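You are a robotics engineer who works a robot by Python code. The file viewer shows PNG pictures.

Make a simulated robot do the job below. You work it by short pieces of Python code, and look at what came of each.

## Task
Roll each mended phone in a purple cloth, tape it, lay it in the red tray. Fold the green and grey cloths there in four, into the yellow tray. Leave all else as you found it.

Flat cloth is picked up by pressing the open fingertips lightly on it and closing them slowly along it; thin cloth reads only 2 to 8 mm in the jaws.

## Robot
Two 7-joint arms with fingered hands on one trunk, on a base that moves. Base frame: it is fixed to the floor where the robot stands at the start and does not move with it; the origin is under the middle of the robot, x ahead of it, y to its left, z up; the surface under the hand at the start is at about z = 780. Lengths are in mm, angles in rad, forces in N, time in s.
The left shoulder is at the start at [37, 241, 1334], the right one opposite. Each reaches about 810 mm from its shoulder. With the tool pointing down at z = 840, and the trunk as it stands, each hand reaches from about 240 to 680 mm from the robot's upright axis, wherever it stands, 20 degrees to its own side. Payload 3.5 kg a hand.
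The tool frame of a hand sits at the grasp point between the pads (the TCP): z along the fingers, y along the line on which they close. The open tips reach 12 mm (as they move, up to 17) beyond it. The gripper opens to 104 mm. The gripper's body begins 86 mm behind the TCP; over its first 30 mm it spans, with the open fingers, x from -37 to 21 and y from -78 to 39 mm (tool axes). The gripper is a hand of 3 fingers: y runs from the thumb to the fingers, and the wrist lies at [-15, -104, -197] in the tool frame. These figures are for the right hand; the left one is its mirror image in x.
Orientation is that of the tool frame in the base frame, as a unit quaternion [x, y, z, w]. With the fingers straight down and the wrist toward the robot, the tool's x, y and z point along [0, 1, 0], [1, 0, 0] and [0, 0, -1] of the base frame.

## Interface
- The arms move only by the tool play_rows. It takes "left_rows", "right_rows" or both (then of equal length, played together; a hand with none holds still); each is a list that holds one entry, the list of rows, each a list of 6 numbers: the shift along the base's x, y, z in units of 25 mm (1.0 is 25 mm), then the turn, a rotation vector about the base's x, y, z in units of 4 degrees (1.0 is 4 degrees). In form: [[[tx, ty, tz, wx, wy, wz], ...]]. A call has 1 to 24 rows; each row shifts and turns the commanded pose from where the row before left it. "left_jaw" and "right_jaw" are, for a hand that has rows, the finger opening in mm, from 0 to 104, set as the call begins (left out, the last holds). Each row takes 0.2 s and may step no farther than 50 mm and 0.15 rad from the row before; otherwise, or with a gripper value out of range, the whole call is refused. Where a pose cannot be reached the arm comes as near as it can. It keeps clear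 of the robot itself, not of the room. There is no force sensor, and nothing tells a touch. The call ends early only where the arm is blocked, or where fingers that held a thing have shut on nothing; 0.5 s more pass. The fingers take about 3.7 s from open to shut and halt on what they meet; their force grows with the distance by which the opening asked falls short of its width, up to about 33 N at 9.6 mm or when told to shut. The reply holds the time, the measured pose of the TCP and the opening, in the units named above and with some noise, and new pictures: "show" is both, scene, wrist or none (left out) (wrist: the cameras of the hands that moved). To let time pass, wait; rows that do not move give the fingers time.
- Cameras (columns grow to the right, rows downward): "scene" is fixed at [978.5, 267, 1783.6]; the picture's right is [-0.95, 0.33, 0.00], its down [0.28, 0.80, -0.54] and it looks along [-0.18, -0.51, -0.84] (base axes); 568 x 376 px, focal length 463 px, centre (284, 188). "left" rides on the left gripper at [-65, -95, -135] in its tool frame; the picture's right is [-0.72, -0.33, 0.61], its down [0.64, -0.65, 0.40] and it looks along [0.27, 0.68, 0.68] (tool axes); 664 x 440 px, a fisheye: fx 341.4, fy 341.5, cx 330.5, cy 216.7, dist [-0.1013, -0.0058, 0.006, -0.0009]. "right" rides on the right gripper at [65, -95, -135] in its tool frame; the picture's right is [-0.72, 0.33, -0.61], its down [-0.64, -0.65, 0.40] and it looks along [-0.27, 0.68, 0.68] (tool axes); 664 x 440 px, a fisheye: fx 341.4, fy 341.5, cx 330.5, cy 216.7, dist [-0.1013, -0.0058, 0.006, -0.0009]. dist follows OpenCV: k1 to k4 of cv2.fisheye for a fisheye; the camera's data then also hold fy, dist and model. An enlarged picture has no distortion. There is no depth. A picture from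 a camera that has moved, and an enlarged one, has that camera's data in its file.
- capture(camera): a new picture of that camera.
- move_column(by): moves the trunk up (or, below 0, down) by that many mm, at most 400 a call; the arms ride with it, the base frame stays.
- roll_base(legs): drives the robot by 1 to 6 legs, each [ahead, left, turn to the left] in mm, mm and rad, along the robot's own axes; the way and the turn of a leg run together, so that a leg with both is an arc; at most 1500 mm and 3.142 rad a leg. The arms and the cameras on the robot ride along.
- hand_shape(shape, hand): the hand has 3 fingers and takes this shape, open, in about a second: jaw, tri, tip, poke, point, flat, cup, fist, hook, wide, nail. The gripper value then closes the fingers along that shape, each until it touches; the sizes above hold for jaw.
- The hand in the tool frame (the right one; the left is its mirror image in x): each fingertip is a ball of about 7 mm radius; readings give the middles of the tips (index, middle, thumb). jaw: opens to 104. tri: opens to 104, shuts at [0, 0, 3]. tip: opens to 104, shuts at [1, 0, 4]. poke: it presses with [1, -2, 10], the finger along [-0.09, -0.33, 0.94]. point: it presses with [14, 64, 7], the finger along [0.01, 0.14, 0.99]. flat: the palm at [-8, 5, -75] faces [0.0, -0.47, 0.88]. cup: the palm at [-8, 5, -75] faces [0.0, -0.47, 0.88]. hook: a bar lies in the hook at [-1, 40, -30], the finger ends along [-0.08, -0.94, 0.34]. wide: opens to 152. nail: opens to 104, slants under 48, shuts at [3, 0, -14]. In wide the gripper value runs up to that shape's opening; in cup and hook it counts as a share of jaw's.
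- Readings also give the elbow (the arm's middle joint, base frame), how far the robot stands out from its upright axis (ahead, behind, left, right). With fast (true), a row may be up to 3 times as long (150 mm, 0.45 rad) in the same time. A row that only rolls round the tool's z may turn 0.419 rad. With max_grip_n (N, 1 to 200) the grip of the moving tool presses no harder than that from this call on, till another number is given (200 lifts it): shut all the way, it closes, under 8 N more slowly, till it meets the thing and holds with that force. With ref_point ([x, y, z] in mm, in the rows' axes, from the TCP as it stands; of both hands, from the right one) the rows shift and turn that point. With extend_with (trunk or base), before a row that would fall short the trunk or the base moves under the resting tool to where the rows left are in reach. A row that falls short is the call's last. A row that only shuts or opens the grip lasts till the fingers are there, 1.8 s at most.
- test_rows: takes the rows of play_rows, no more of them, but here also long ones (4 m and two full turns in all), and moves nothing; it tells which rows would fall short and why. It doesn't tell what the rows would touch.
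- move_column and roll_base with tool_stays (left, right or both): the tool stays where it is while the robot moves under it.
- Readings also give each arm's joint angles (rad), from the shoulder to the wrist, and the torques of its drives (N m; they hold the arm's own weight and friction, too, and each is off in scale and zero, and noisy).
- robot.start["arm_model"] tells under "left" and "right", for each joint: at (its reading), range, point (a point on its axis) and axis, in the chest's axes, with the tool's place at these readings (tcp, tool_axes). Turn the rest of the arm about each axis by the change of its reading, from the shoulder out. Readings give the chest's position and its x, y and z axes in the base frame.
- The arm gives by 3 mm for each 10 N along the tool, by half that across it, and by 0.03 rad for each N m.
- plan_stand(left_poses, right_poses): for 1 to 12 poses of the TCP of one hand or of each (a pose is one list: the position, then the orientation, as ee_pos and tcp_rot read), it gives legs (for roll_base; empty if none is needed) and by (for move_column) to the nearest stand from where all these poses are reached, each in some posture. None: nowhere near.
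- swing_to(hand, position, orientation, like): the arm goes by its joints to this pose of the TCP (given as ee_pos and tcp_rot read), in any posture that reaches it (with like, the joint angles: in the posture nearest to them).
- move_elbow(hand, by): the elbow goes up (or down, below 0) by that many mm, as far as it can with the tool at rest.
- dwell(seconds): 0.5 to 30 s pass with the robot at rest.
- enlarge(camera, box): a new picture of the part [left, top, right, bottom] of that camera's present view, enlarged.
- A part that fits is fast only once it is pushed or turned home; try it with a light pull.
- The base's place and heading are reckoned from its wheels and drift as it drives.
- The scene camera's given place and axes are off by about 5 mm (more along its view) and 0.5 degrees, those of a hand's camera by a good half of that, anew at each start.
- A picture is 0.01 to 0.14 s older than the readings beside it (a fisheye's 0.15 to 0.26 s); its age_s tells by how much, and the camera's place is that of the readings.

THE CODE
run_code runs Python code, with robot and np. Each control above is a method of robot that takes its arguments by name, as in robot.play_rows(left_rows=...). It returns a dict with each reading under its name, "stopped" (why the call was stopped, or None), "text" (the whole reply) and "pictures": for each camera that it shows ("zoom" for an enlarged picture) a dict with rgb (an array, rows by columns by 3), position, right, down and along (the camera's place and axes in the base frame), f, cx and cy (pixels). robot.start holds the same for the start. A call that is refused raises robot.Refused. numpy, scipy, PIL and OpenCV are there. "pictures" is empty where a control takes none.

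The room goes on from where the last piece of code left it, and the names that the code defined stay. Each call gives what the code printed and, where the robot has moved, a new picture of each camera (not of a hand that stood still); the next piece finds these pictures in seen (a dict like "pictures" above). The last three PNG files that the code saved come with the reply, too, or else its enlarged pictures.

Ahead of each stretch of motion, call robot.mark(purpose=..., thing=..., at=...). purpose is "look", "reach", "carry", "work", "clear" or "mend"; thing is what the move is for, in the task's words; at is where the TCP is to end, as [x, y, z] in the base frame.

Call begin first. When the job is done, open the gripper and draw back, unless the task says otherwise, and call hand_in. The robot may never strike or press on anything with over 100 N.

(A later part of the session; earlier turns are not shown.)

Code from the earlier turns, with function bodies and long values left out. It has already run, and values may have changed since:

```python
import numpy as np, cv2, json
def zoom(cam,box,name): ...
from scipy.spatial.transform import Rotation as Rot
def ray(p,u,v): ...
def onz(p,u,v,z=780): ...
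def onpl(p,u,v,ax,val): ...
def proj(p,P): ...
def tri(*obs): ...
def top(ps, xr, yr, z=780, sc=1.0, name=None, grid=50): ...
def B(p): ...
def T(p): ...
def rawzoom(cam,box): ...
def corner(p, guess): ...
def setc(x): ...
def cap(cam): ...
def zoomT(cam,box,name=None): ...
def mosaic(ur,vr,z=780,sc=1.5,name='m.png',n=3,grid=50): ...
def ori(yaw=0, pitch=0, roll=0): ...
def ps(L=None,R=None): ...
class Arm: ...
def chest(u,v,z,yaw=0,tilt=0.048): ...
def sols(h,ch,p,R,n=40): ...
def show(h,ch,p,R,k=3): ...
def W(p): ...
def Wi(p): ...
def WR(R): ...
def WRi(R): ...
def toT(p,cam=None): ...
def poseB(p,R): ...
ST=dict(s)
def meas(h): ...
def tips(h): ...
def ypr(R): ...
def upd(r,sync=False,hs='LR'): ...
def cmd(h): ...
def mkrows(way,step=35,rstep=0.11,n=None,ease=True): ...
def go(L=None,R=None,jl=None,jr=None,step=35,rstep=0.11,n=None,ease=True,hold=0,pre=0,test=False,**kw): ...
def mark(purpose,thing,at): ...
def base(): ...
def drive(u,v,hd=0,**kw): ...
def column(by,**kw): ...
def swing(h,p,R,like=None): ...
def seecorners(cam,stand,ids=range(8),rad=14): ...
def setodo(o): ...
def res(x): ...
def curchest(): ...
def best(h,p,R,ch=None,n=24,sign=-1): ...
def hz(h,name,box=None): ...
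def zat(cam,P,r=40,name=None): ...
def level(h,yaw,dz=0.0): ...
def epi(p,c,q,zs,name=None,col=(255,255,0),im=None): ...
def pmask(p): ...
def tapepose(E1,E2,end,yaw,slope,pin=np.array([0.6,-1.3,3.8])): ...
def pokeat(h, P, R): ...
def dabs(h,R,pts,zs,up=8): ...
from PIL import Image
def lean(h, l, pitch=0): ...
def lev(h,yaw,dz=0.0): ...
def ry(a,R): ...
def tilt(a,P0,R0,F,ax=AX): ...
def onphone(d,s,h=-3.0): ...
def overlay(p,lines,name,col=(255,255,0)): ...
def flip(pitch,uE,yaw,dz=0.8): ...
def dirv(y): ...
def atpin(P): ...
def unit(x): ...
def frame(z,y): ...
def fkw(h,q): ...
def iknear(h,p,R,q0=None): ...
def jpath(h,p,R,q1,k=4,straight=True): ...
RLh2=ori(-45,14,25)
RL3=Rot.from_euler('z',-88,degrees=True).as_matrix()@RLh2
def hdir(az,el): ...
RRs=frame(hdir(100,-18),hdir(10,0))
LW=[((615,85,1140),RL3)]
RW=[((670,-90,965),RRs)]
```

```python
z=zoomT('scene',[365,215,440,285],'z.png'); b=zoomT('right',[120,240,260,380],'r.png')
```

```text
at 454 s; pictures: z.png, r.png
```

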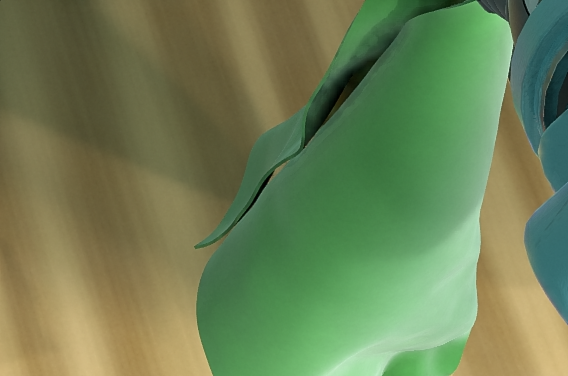

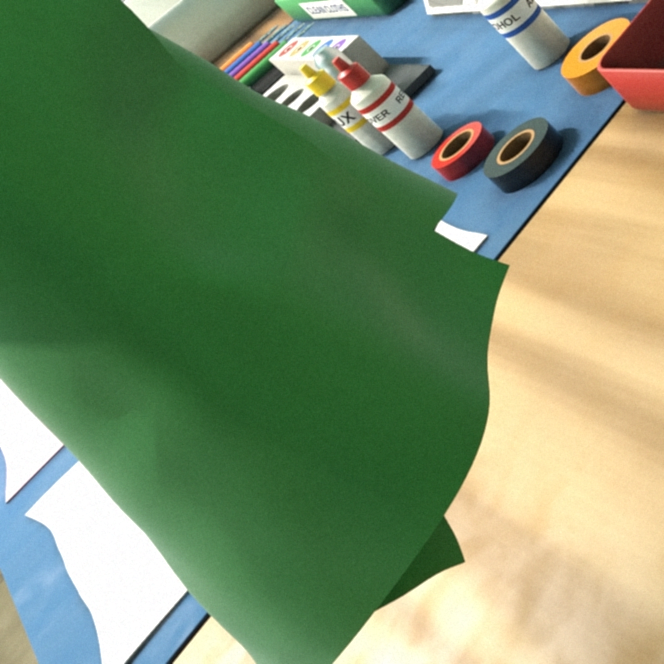

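```python
print(tri((z,196,246),(b,509,265))); print(tri((z,196,246),(b,457,193)))
im=epi(z,(196,246),b,range(890,1000,10),None); im=epi(z,(265,178),b,range(930,1060,10),None,(255,0,0),im); epi(z,(245,168),b,range(880,1000,10),'r.png',(0,255,255),im)
print(tips('L').round(1))
```

```text
(array([655.9,  77.2, 915.6]), [0.4, 0.4])
(array([663.3,  86.5, 939.7]), [0.2, 0.2])
[[ 610.5   82.5 1137.8]
 [ 622.8   75.2 1142. ]
 [ 620.2   86.2 1139.9]]
at 454 s; pictures: r.png
```

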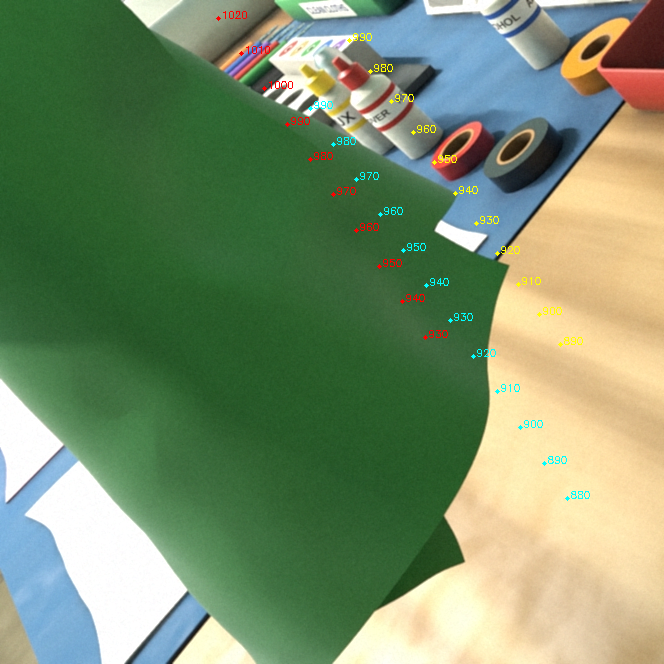

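```python
S1=np.array([655.9,77.2,915.6]); ev=unit([-.2,0.05,.98]); el=unit([-.3,-.93,-.15]); 
nn=unit(np.cross(ev,el)); dd=unit(ev+el); ww=unit(ev-el); print(nn,dd,ww)
P0=meas('L')[0]; P1=np.array([565,75,1150.]); Rz=Rot.from_euler('z',-55,degrees=True).as_matrix()
S2=P1+Rz@(S1-P0); RRg=frame(Rz@(-nn-1.25*ww),Rz@(ww-1.25*nn)); PRg=S2+19*Rz@dd-2*RRg[:,2]
print(S2,PRg,ypr(RRg),PRg+RRg@[-15,-104,-197],RRg[:,0]@Rz@dd)
RL4=Rz@RL3
LW=[(P1,RL4)]; RW=[(PRg-80*RRg[:,2]+[0,-50,0],RRg)]
print(go(L=LW,R=RW,test=True)); print(go(R=RW+[(PRg-50*RRg[:,2],RRg),(PRg,RRg)],test=True))
best('R',PRg,RRg,None,16); print(iknear('L',P1,RL4))
```

```text
[ 0.9214 -0.3303  0.2049] [-0.3825 -0.6772  0.6286] [0.0689 0.6575 0.7503]
[582.0199  35.0049 924.2   ] [568.5371  32.8997 937.5709] [80.3 18.  41.4] [ 684.214  -130.3454 1036.6661] 0.9999999999999999
14 rows: every row is in reach
True
17 rows: every row is in reach
True
R [568.5371  32.8997 937.5709] [80.3 18.  41.4] (np.float64(0.63), array([ 1.07,  0.39, -1.19,  1.04,  2.23, -1.37, -0.92]), array([ 444., -261., 1098.]))
(array([ 1.6392,  0.4354, -1.4716,  1.7671,  2.239 , -1.269 , -1.9544]), np.float64(0.5379571443426214))
at 454 s; pictures: scene
```

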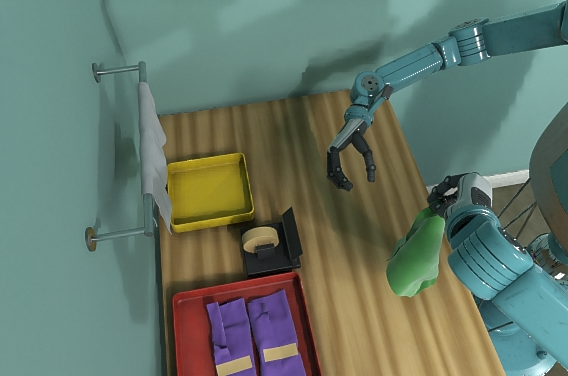

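```python
go(L=LW,R=RW,jr=46,rstep=0.08); upd(robot.dwell(seconds=1.5),hs='')
z=zat('scene',S2+[0,0,25],55,'z.png'); b=zat('right',S2+[0,0,10],60,'r.png')
ln=[[S2+45*Rz@ev,S2,S2+45*Rz@el]]; overlay(z,ln,'z.png'); overlay(b,ln,'r.png')
```

```text
L [ 563.    76.1 1151.4] [172.2  14.1  25.2] err [-2.   1.1  1.4] gap 0.0 tipz [1140.8 1144.9 1142.8] elb [ 500.  301. 1291.] q [ 1.8   0.06 -1.65  0.84  2.65 -2.01 -2.36]
R [617.2 -42.8 996.4] [80.1 18.4 41.6] err [-0.4  1.4  1.7] gap 45.3 tipz [1000.1  989.1  977.4] elb [ 458. -253. 1117.] q [ 1.11  0.34 -0.79  0.79  1.99 -1.75 -0.91]
at 460 s; pictures: scene, right, left, z.png, r.png
```

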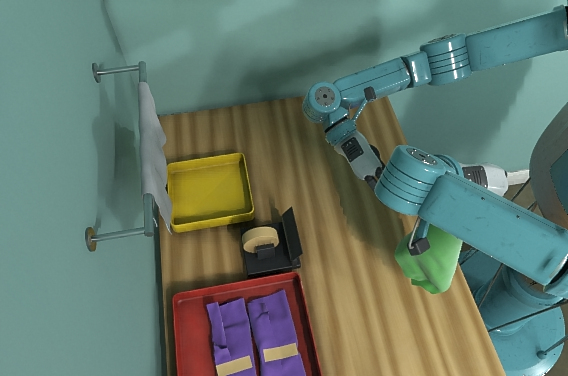

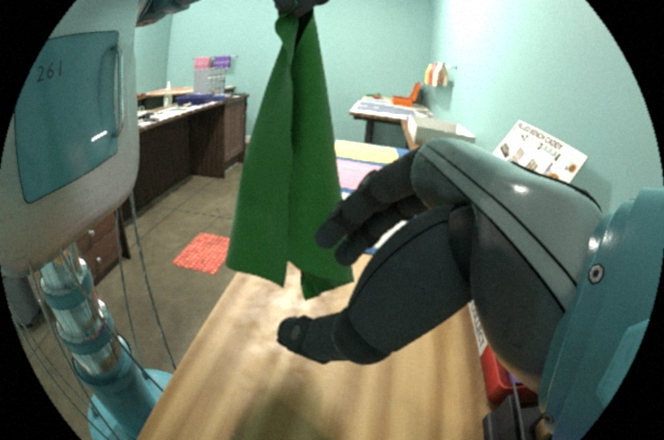

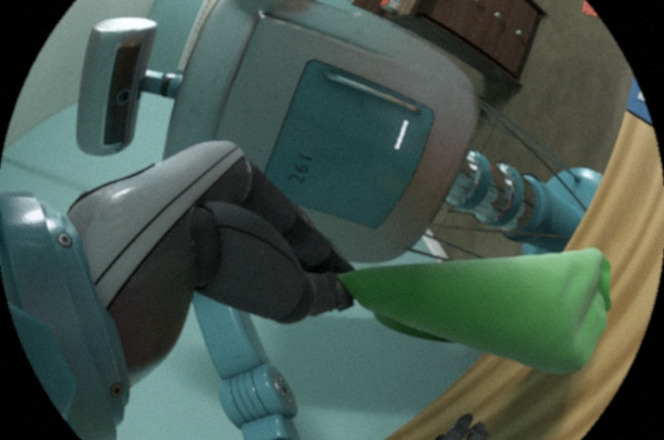

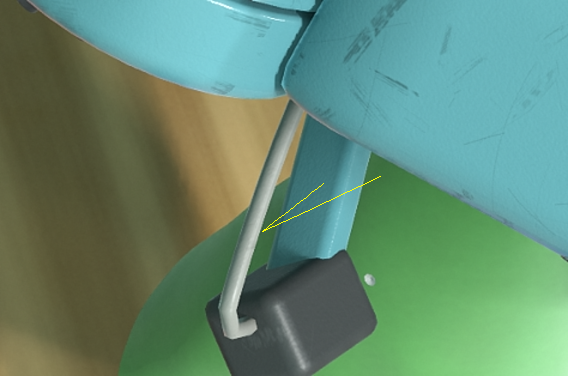

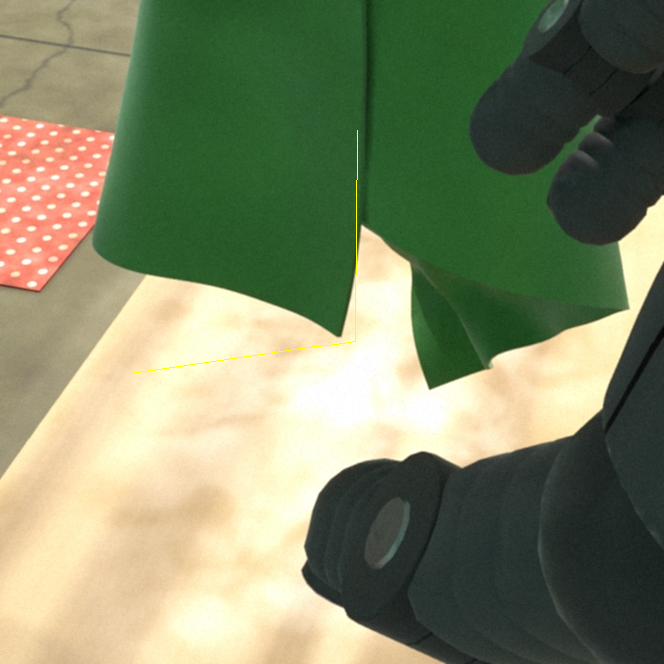

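```python
o,d=ray(b,340,337); S3=o+d*((S2-o)@d); print(S3)
dd2=Rz@unit(ev+unit([-.3,-.93,.2])); PRg=S3+17*dd2-2*RRg[:,2]+[0.4,-1.4,-1.7]
go(R=[(PRg-48*RRg[:,2]+[0,-4,-8],RRg),(PRg-18*RRg[:,2]+[0,0,-3],RRg),(PRg,RRg)],step=18)
hz('R','a.png',[200,170,400,370])
go(R=[(None,None)],jr=0,n=1,hold=8,max_grip_n=15)
print(ST['right_fingertips']); hz('R','r.png',[200,170,400,370])
```

```text
[578.9775  34.663  924.756 ]
R [569.   33.  938.6] [80.1 18.3 41.7] err [-0.6  1.4  1.2] gap 45.3 tipz [942.3 931.2 919.7] elb [ 430. -243. 1069.] q [ 0.93  0.32 -0.86  1.04  1.96 -1.51 -0.84]
R [569.2  32.9 938.9] [80.  18.4 41.8] err [-0.4  1.4  1.5] gap 0.0 tipz [934.1 922.  928.3] elb [ 430. -243. 1069.] q [ 0.93  0.32 -0.86  1.04  1.96 -1.51 -0.84]
[[6.9, 2.7, 4.2], [-11.0, -1.8, 3.3], [0.3, -4.4, 3.4]]
at 466 s; pictures: scene, right, a.png, r.png
```

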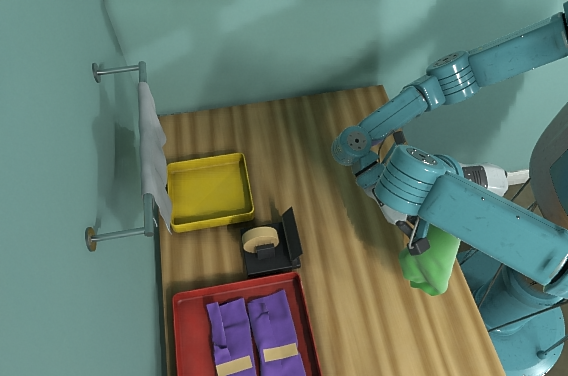

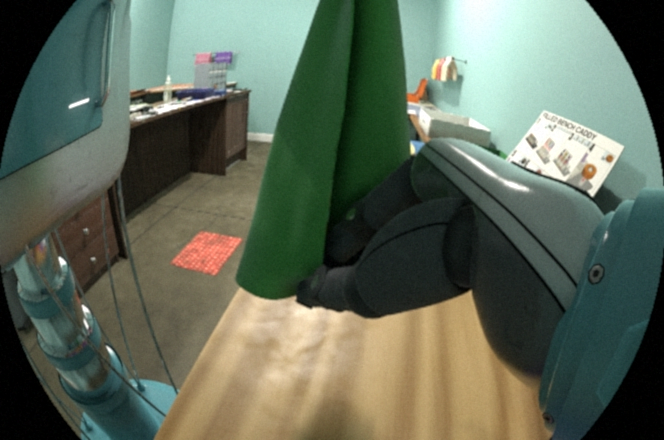

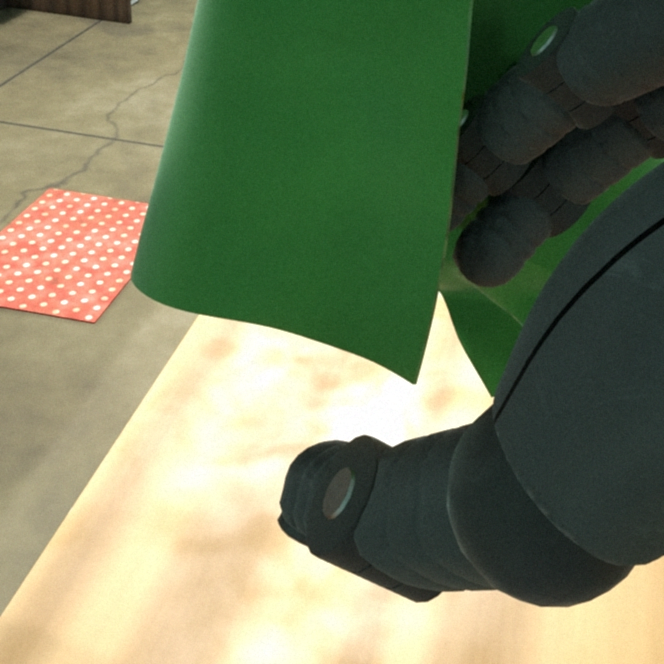

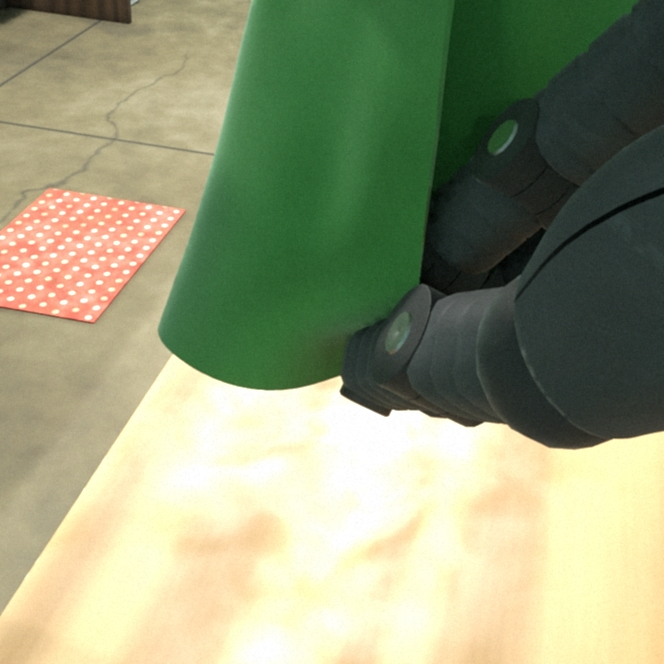

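```python
mark('carry','green cloth',(660,0,1070))
LW=[((545,80,1140),ori(-140,10,22)),((505,60,1110),ori(-90,3,16)),((470,25,1075),ori(-45,-5,10))]
RW=[((590,15,965),ori(82,12,30)),((635,5,1015),ori(86,5,14)),((660,10,1070),ori(90,0,0))]
print([np.linalg.norm(np.array(l[0])-np.array(r[0])).round() for l,r in zip(LW,RW)])
if go(L=LW,R=RW,test=True):
    go(L=LW,R=RW,rstep=0.11); upd(robot.dwell(seconds=1),hs=''); print(ST['left_fingertips'],ST['right_fingertips'])
    z=zoomT('scene',[305,135,545,295],'z.png'); Image.fromarray(np.vstack([cap('left')['rgb'],cap('right')['rgb']])).save('h.png')
```

```text
[np.float64(192.0), np.float64(170.0), np.float64(191.0)]
25 rows: every row is in reach
L [ 467.8   25.9 1076.5] [-45.2  -4.9  10.2] err [-2.2  0.9  1.5] gap 0.0 tipz [1064.6 1066.5 1067.8] elb [ 453.  310. 1418.] q [ 2.27  0.09 -1.9   2.23  1.26 -1.03  1.44]
R [ 660.2   11.7 1071.3] [89.8  0.4  0.3] err [0.2 1.7 1.3] gap 0.0 tipz [1059.5 1060.9 1060.9] elb [ 476. -266. 1173.] q [ 1.33  0.4  -0.96  1.39  1.59 -1.46 -0.69]
[[-1.6, 3.6, 4.4], [12.7, 0.7, 5.3], [4.0, -5.6, 2.9]] [[7.4, 3.7, 4.9], [-10.9, -0.7, 3.3], [0.3, -4.4, 3.4]]
at 474 s; pictures: scene, right, left, z.png, h.png
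```

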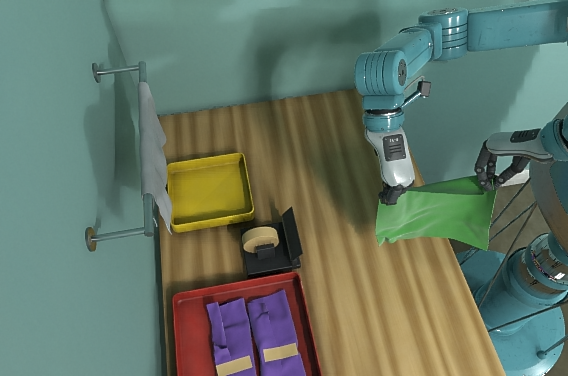

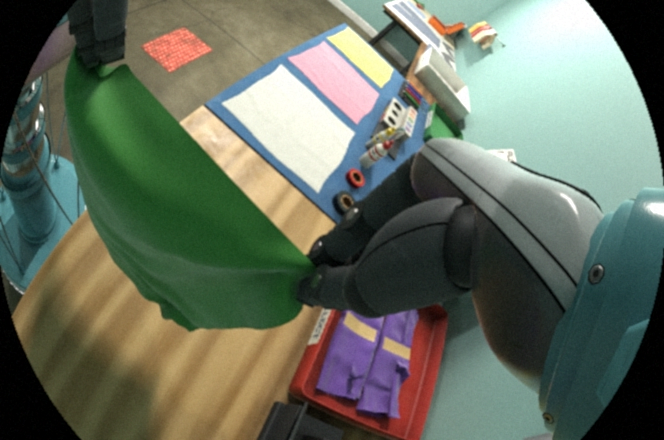

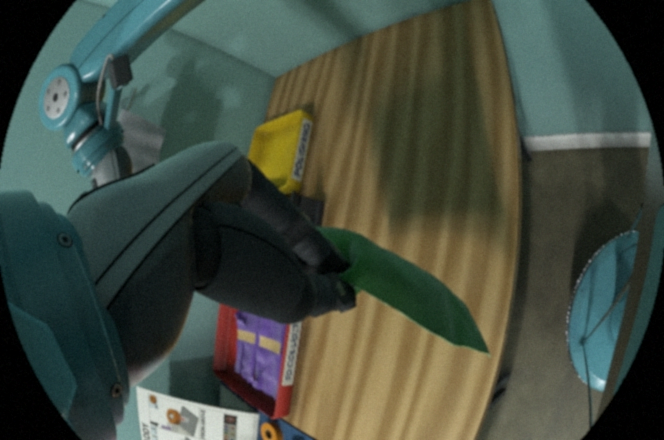

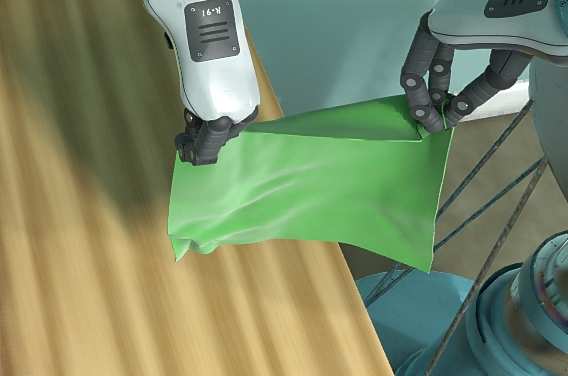

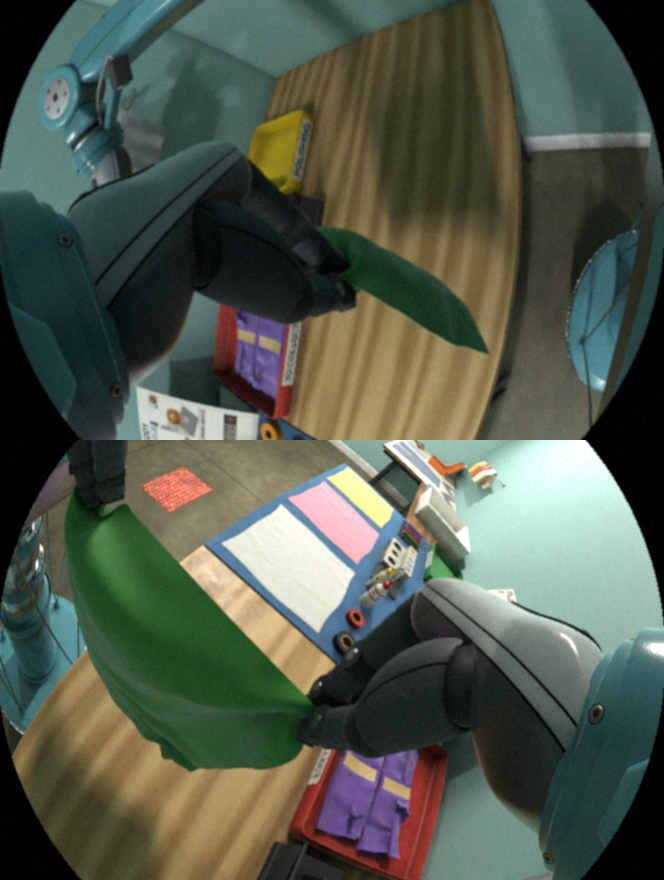

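```python
z=zoomT('scene',[365,165,515,265],'z.png'); a=zoomT('left',[400,270,520,390],'l.png'); b=zoomT('right',[130,250,250,370],'r.png')
```

```text
at 476 s; pictures: z.png, l.png, r.png
```

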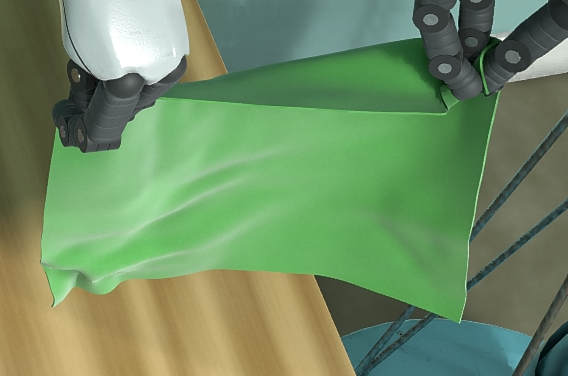

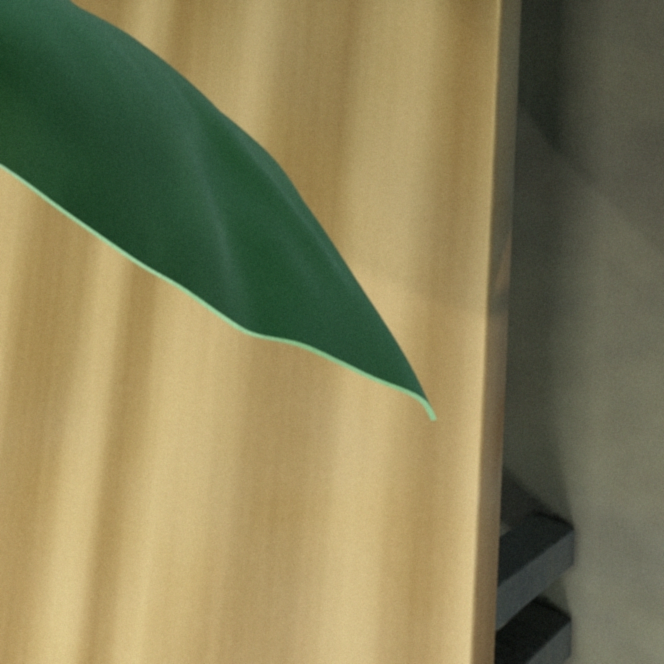

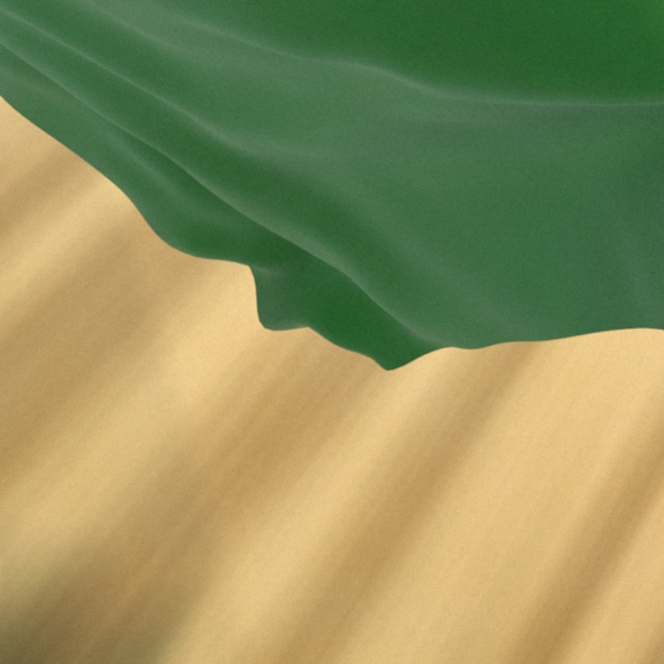

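```python
print(tri((z,461,322),(a,434,420))); print(tri((z,53,306),(b,388,370)),tri((z,42,263),(b,388,370)),tri((z,53,306),(b,308,328)))
def rx(a,R): return Rot.from_euler('x',a,degrees=True).as_matrix()@R   # a>0: fingers swing toward the left (+v)
RLf=ori(-45,-5,10);RRf=ori(90,0,0); print(rx(30,RRf)[:,2])
uL,uR=446,640
def both(v,z,a=0,aL=None): return ((uL,v+12,z+3),rx(a if aL is None else aL,RLf)),((uR,v,z),rx(a,RRf))
Pth=[both(62,1030),both(58,1005),both(0,950),both(-62,900),both(-30,885,-8),both(20,850,-22),both(52,808,-35)]
print(go(L=[x[0] for x in Pth],R=[x[1] for x in Pth],test=True))
```

```text
(array([431.6,  86.7, 888.5]), [0.4, 0.4])
(array([646.2,  11. , 848.3]), [8.0, 8.0]) (array([647.4,  -0.3, 877.3]), [1.0, 1.0]) (array([632.5,   8.5, 829.7]), [1.6, 1.6])
[ 0.     0.5   -0.866]
15 rows: left hand would fall short: row 1, 2, 3, 4, 5, 6, 7, 8, 9, 10, 11, 12, 13, 14, 15 (row 1: the arm would meet the robot's body; short by 17.0 mm and 0.0 rad; another posture of the arm reaches the last pose; with extend_with the robot looks for a place from which the rows are in reach)
False
at 476 s; pictures: scene
```

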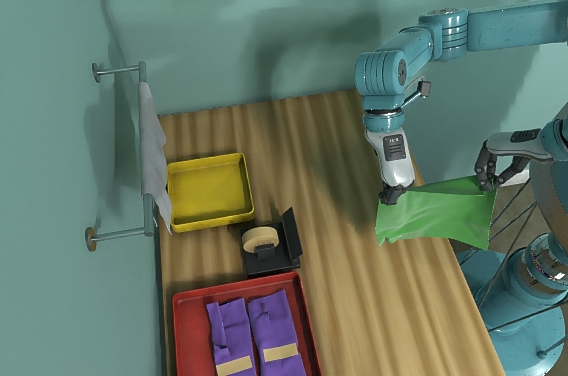

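```python
uL,uR=450,643
for RLf in (ori(-65,0,0),ori(-75,0,-5)):
    Pth=[both(62,1035),both(58,1005),both(0,950),both(-62,900),both(-30,885,-8),both(20,850,-22),both(52,808,-35)]
    if go(L=[x[0] for x in Pth],R=[x[1] for x in Pth],test=True): break
print(ypr(RLf))
```

```text
17 rows: left hand would fall short: row 1, 2, 3, 4, 5, 6, 7, 8, 9, 10, 11, 12, 13, 14, 15, 16, 17 (row 1: the arm would meet the robot's body; short by 4.0 mm and 0.017 rad; another posture of the arm reaches the last pose; with extend_with the robot looks for a place from which the rows are in reach)
18 rows: every row is in reach
[-75.  -0.  -5.]
at 476 s; pictures: scene
```

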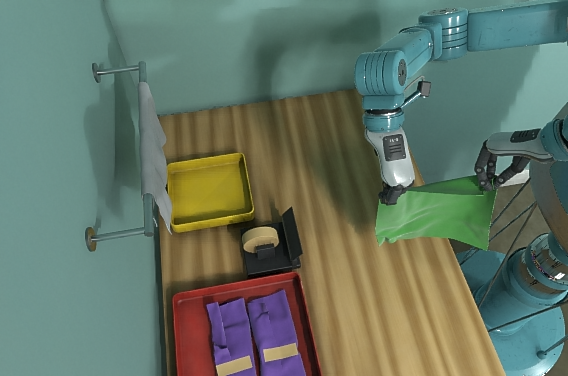

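```python
def both2(v,z,a=0,du=0,yl=-48): return ((uL+du,v+12,z+3),rx(a,ori(yl,-5,5))),((uR+du,v,z),rx(a,RRf))
for du0,yl in ((20,-50),(20,-58)):
    Pth=[both2(62,1035,0,du0,yl),both2(58,1000,0,du0-4,yl),both2(0,945,0,4,yl),both2(-62,898,0,0,yl),both2(-30,885,-8,0,yl),both2(20,850,-22,0,yl),both2(52,808,-35,0,yl)]
    if go(L=[x[0] for x in Pth],R=[x[1] for x in Pth],test=True): break
```

```text
15 rows: left hand would fall short: row 3, 4, 5, 6, 7, 8, 11, 12, 13 (row 3: the arm would meet the robot's body; short by 21.0 mm and 0.017 rad; another posture of the arm reaches the last pose; with extend_with the robot looks for a place from which the rows are in reach)
15 rows: left hand would fall short: row 4, 5, 6, 7, 8 (row 4: the arm would meet the robot's body; short by 13.0 mm and 0.0 rad; another posture of the arm reaches the last pose; with extend_with the robot looks for a place from which the rows are in reach)
at 476 s; pictures: scene
```

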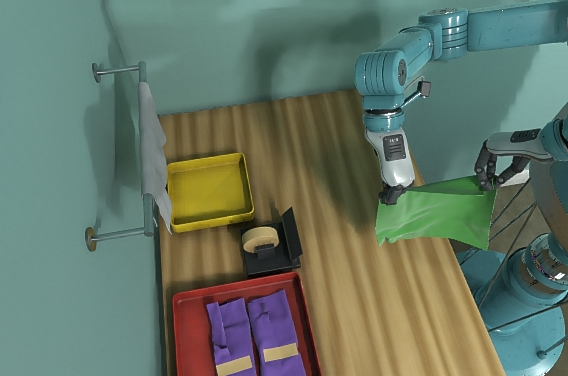

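```python
def both3(v,z,a=0,du=0,aL=None): return ((uL+du,v+12,z+3),rx(a if aL is None else aL,ori(-52,-24,4))),((uR+du,v,z),rx(a,RRf))
Pth=[both3(62,1030,0,6),both3(58,1000),both3(0,945),both3(-62,898),both3(-30,885,-8),both3(20,850,-22),both3(52,808,-35,0,-45)]
if go(L=[x[0] for x in Pth],R=[x[1] for x in Pth],test=True):
    mark('work','green cloth',(uR,-62,898))
    go(L=[x[0] for x in Pth[:1]],R=[x[1] for x in Pth[:1]],step=16,hold=2)
    z=zoomT('scene',[365,175,530,285],'z.png'); Image.fromarray(np.vstack([cap('left')['rgb'],cap('right')['rgb']])).save('h.png')
```

```text
18 rows: every row is in reach
L [ 454.2   74.8 1034.1] [-51.9 -24.    4.1] err [-1.8  0.8  1.1] gap 0.0 tipz [1021.5 1022.8 1027. ] elb [ 471.  335. 1385.] q [ 2.15  0.17 -1.98  2.13  1.6  -0.98  0.98]
R [ 648.8   63.3 1031.8] [89.9  0.4 -0.1] err [-0.2  1.3  1.8] gap 0.0 tipz [1019.9 1021.9 1020.8] elb [ 477. -237. 1153.] q [ 1.27  0.3  -1.02  1.4   1.49 -1.37 -0.64]
at 478 s; pictures: scene, right, left, z.png, h.png
```

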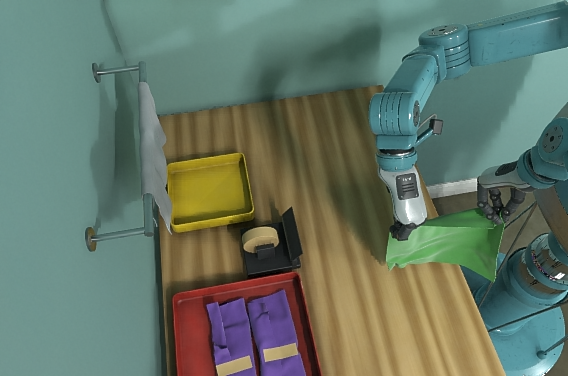

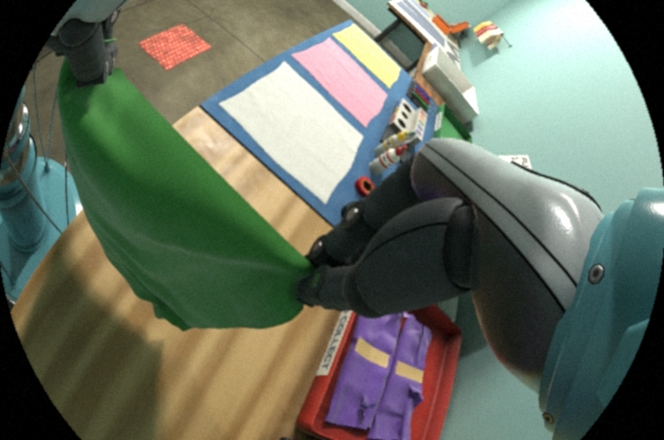

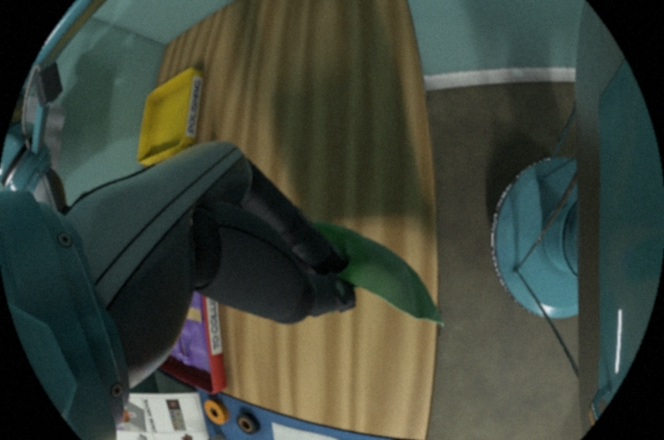

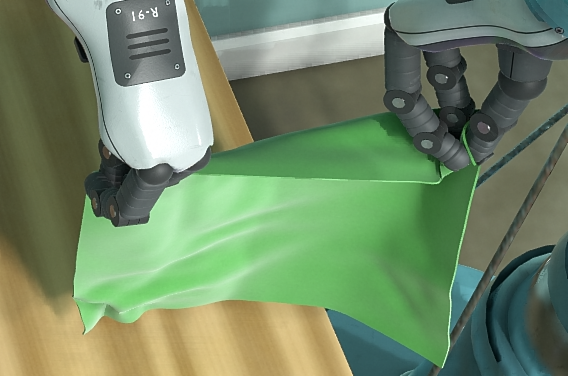

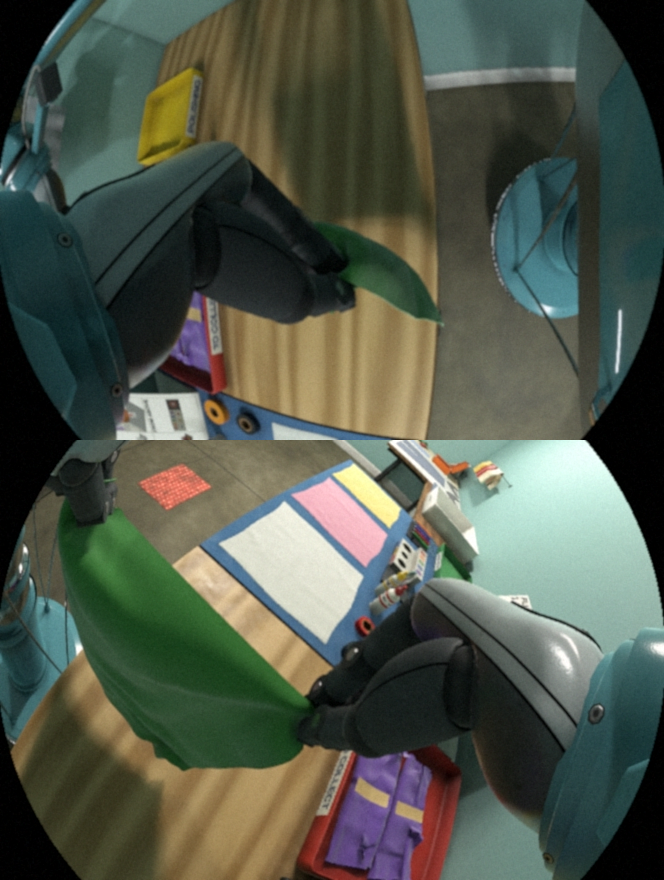

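```python
Pth=[both3(40,1003,0,3),both3(-15,955),both3(-68,903)]
if go(L=[x[0] for x in Pth],R=[x[1] for x in Pth],test=True):
    go(L=[x[0] for x in Pth],R=[x[1] for x in Pth],step=13,hold=2)
    mosaic((380,720),(-120,160),782,2.6,'m.png',grid=20); Image.fromarray(np.vstack([cap('left')['rgb'],cap('right')['rgb']])).save('h.png')
```

```text
7 rows: every row is in reach
L [448.3 -54.9 907.7] [-51.8 -24.    4.1] err [-1.7  1.1  1.7] gap 0.0 tipz [895.1 896.4 900.6] elb [ 482.  230. 1176.] q [ 1.42 -0.18 -1.76  1.61  1.1  -1.35  0.92]
R [642.8 -67.1 904.7] [89.9  0.4 -0.1] err [-0.2  0.9  1.7] gap 0.0 tipz [892.8 894.8 893.7] elb [ 418. -318. 1102.] q [ 1.    0.59 -1.    1.4   1.56 -1.25 -1.01]
at 482 s; pictures: scene, right, left, m.png, h.png
```

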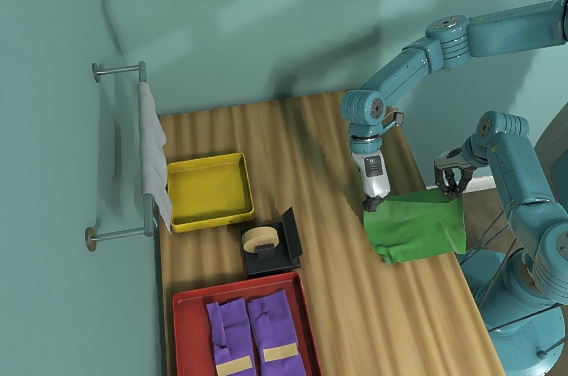

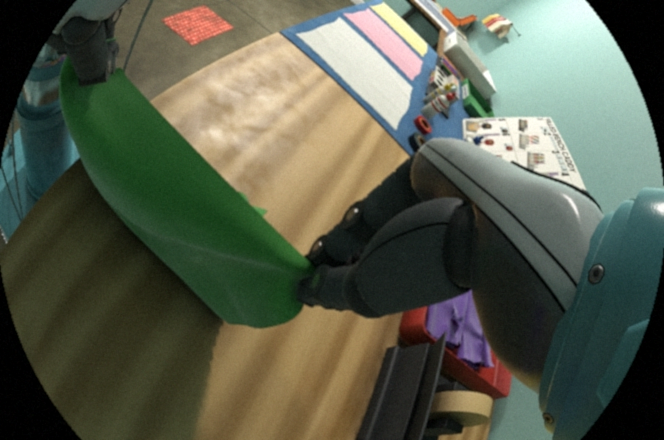

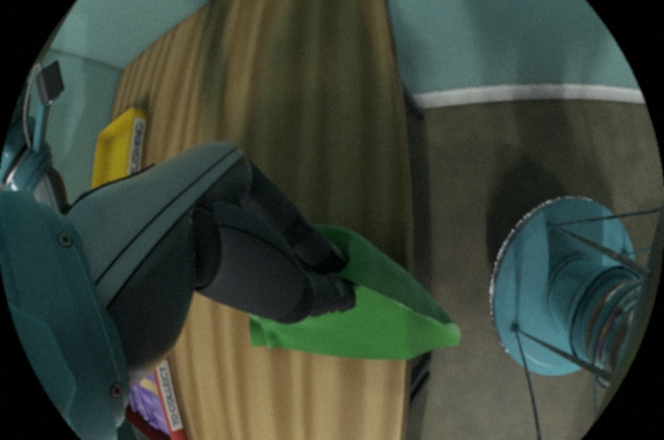

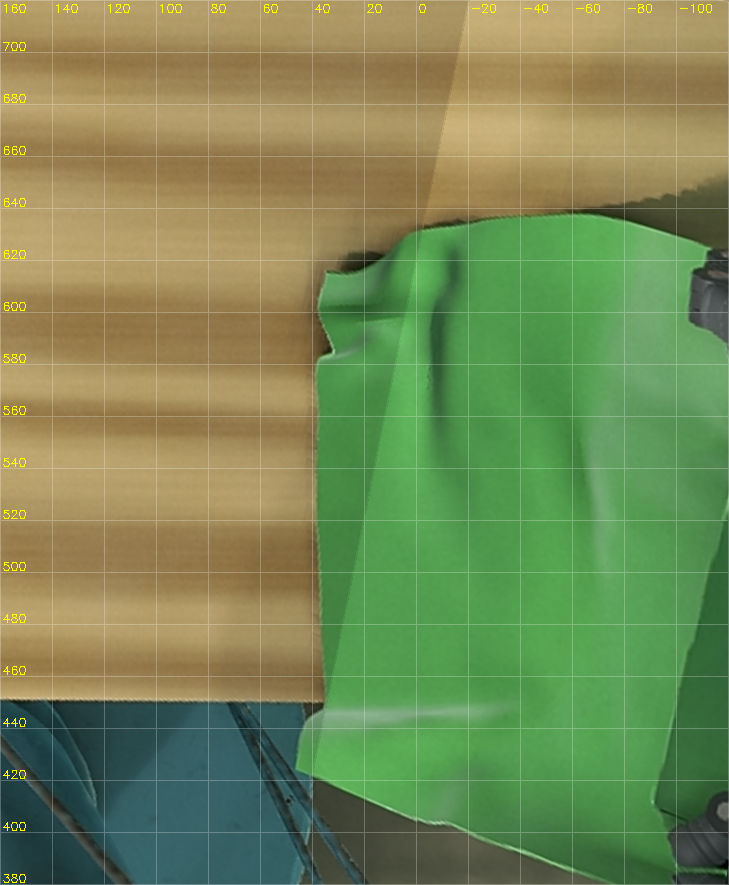

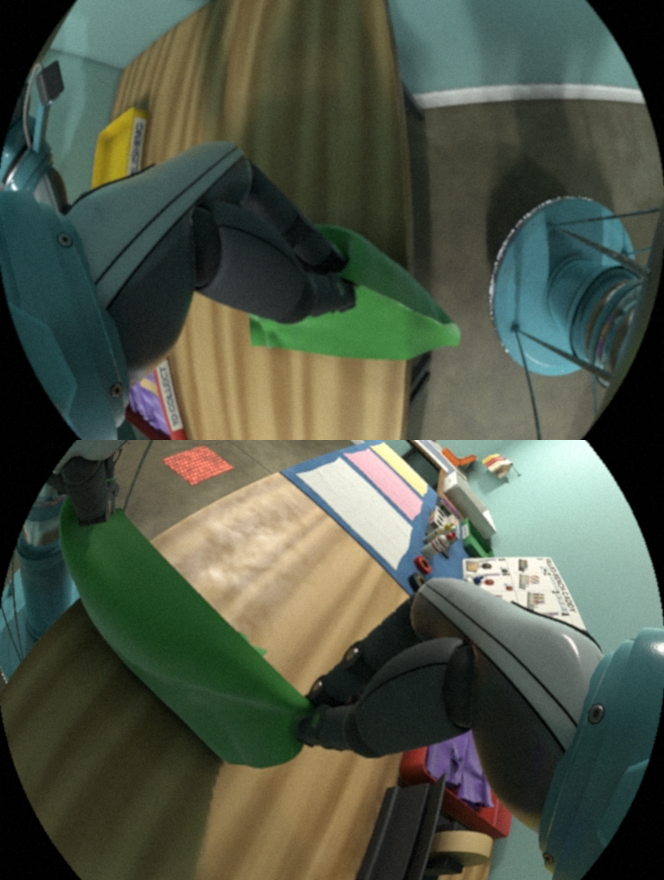

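```python
Pth=[both3(-76,906,0,18),both3(-84,903,0,32)]
if go(L=[x[0] for x in Pth],R=[x[1] for x in Pth],test=True):
    go(L=[x[0] for x in Pth],R=[x[1] for x in Pth],step=10,hold=1)
    mosaic((380,720),(-140,140),782,2.6,'m.png',grid=20); a=zoomT('left',[230,180,490,440],'l.png')
    top([a],(380,720),(-140,140),782,2.6,'t.png',20)
```

```text
2 rows: every row is in reach
L [480.3 -71.1 907.9] [-51.9 -24.    4.1] err [-1.7  0.9  1.9] gap 0.0 tipz [895.3 896.6 900.8] elb [ 468.  221. 1141.] q [ 1.28 -0.21 -1.6   1.44  0.99 -1.44  0.72]
R [674.9 -82.6 904.6] [89.9  0.4 -0.1] err [-0.1  1.4  1.6] gap 0.0 tipz [892.7 894.7 893.6] elb [ 434. -302. 1110.] q [ 1.06  0.53 -0.98  1.19  1.59 -1.29 -1.14]
at 484 s; pictures: scene, right, left, m.png, l.png, t.png
```

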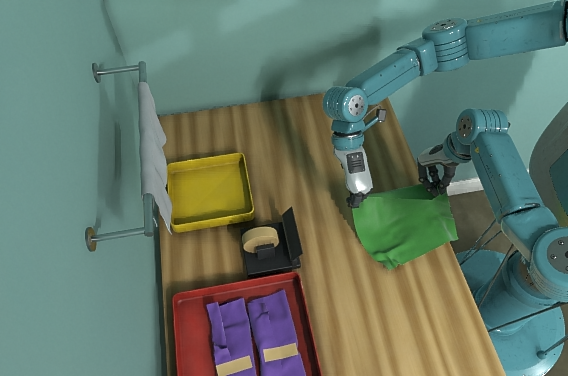

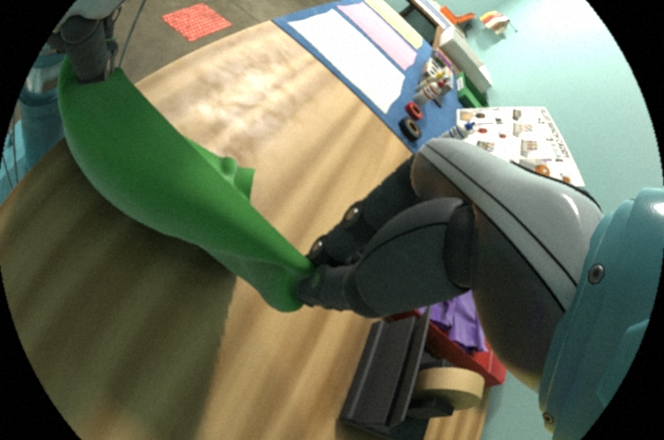

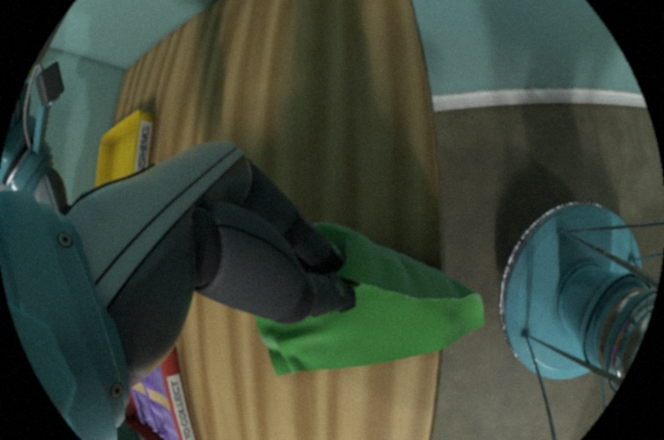

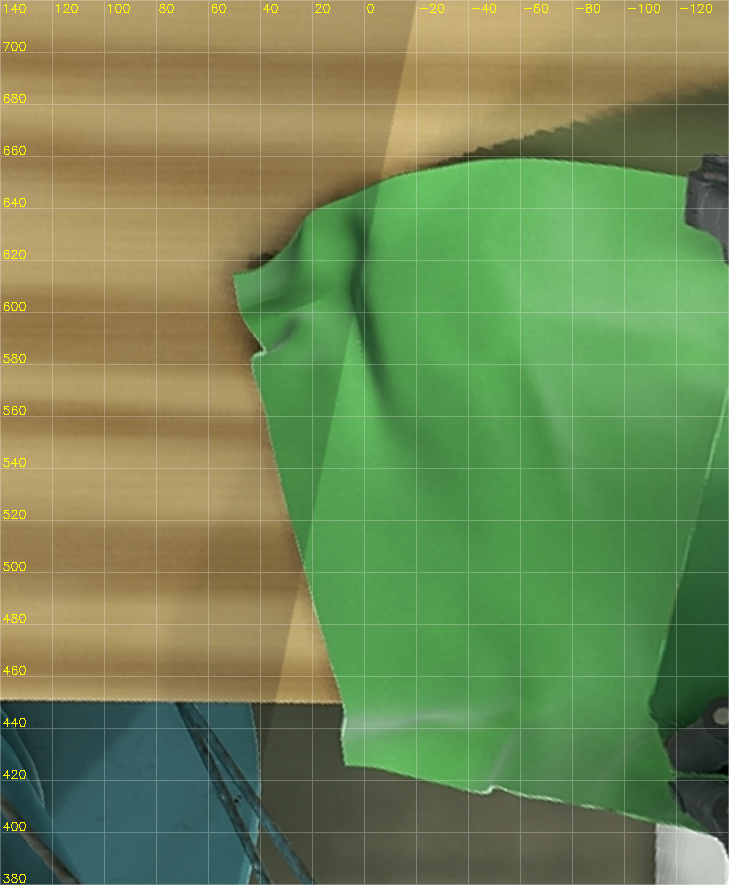

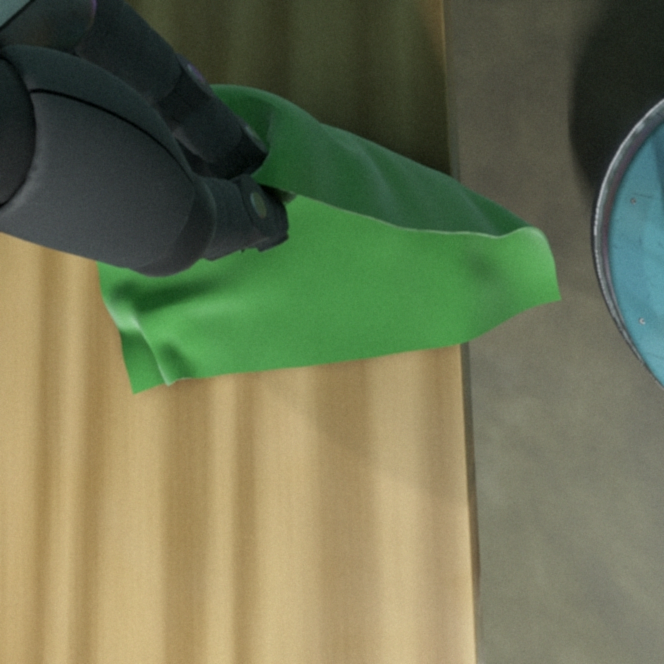

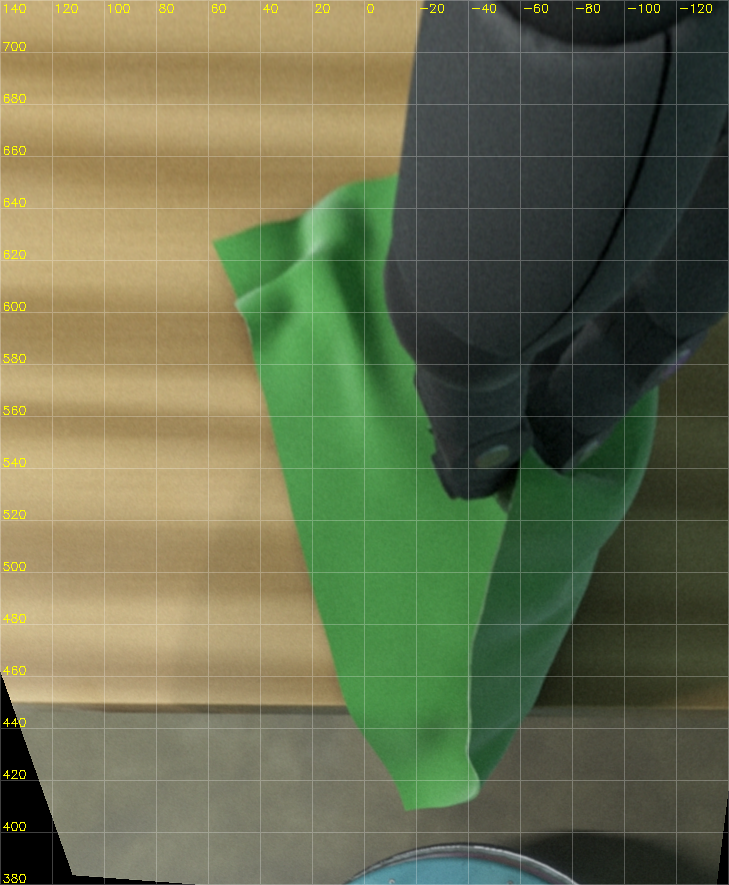

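```python
mark('mend','green cloth',(uR+20,-60,903))
P1_=[both3(-20,965,0,26),both3(50,1020,0,22),both3(72,1026,0,20)]
P2_=[both3(50,1001,0,20),both3(-5,953,0,20),both3(-58,902,0,20)]
if go(L=[x[0] for x in P1_+P2_],R=[x[1] for x in P1_+P2_],test=True):
    go(L=[x[0] for x in P1_],R=[x[1] for x in P1_],step=22,hold=3)
    go(L=[x[0] for x in P2_],R=[x[1] for x in P2_],step=13,hold=1)
    zs=mosaic((380,720),(-140,140),782,2.6,'m.png',grid=20); a=zoomT('left',[230,180,490,440],'l.png')
    top([a],(380,720),(-140,140),782,2.6,'t.png',20)
```

```text
13 rows: every row is in reach
L [ 468.6   84.6 1030.7] [-51.8 -24.    4.1] err [-1.4  0.6  1.7] gap 0.0 tipz [1018.1 1019.4 1023.6] elb [ 491.  368. 1192.] q [ 1.44  0.28 -1.36  2.11  1.25 -1.7   0.81]
R [ 662.9   73.6 1027.7] [89.9  0.4 -0.1] err [-0.1  1.6  1.7] gap 0.0 tipz [1015.8 1017.8 1016.7] elb [ 483. -220. 1155.] q [ 1.28  0.25 -1.02  1.29  1.48 -1.36 -0.69]
L [468.8 -45.4 906.2] [-51.8 -24.    4.1] err [-1.2  0.6  1.2] gap 0.0 tipz [893.6 894.9 899.1] elb [ 470.  247. 1132.] q [ 1.25 -0.12 -1.59  1.58  0.96 -1.48  0.76]
R [662.9 -57.  904.1] [89.8  0.4 -0.1] err [-0.1  1.   2.1] gap 0.0 tipz [892.2 894.2 893.1] elb [ 431. -296. 1104.] q [ 1.03  0.51 -0.98  1.27  1.54 -1.27 -1.06]
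at 490 s; pictures: scene, right, left, m.png, l.png, t.png
```

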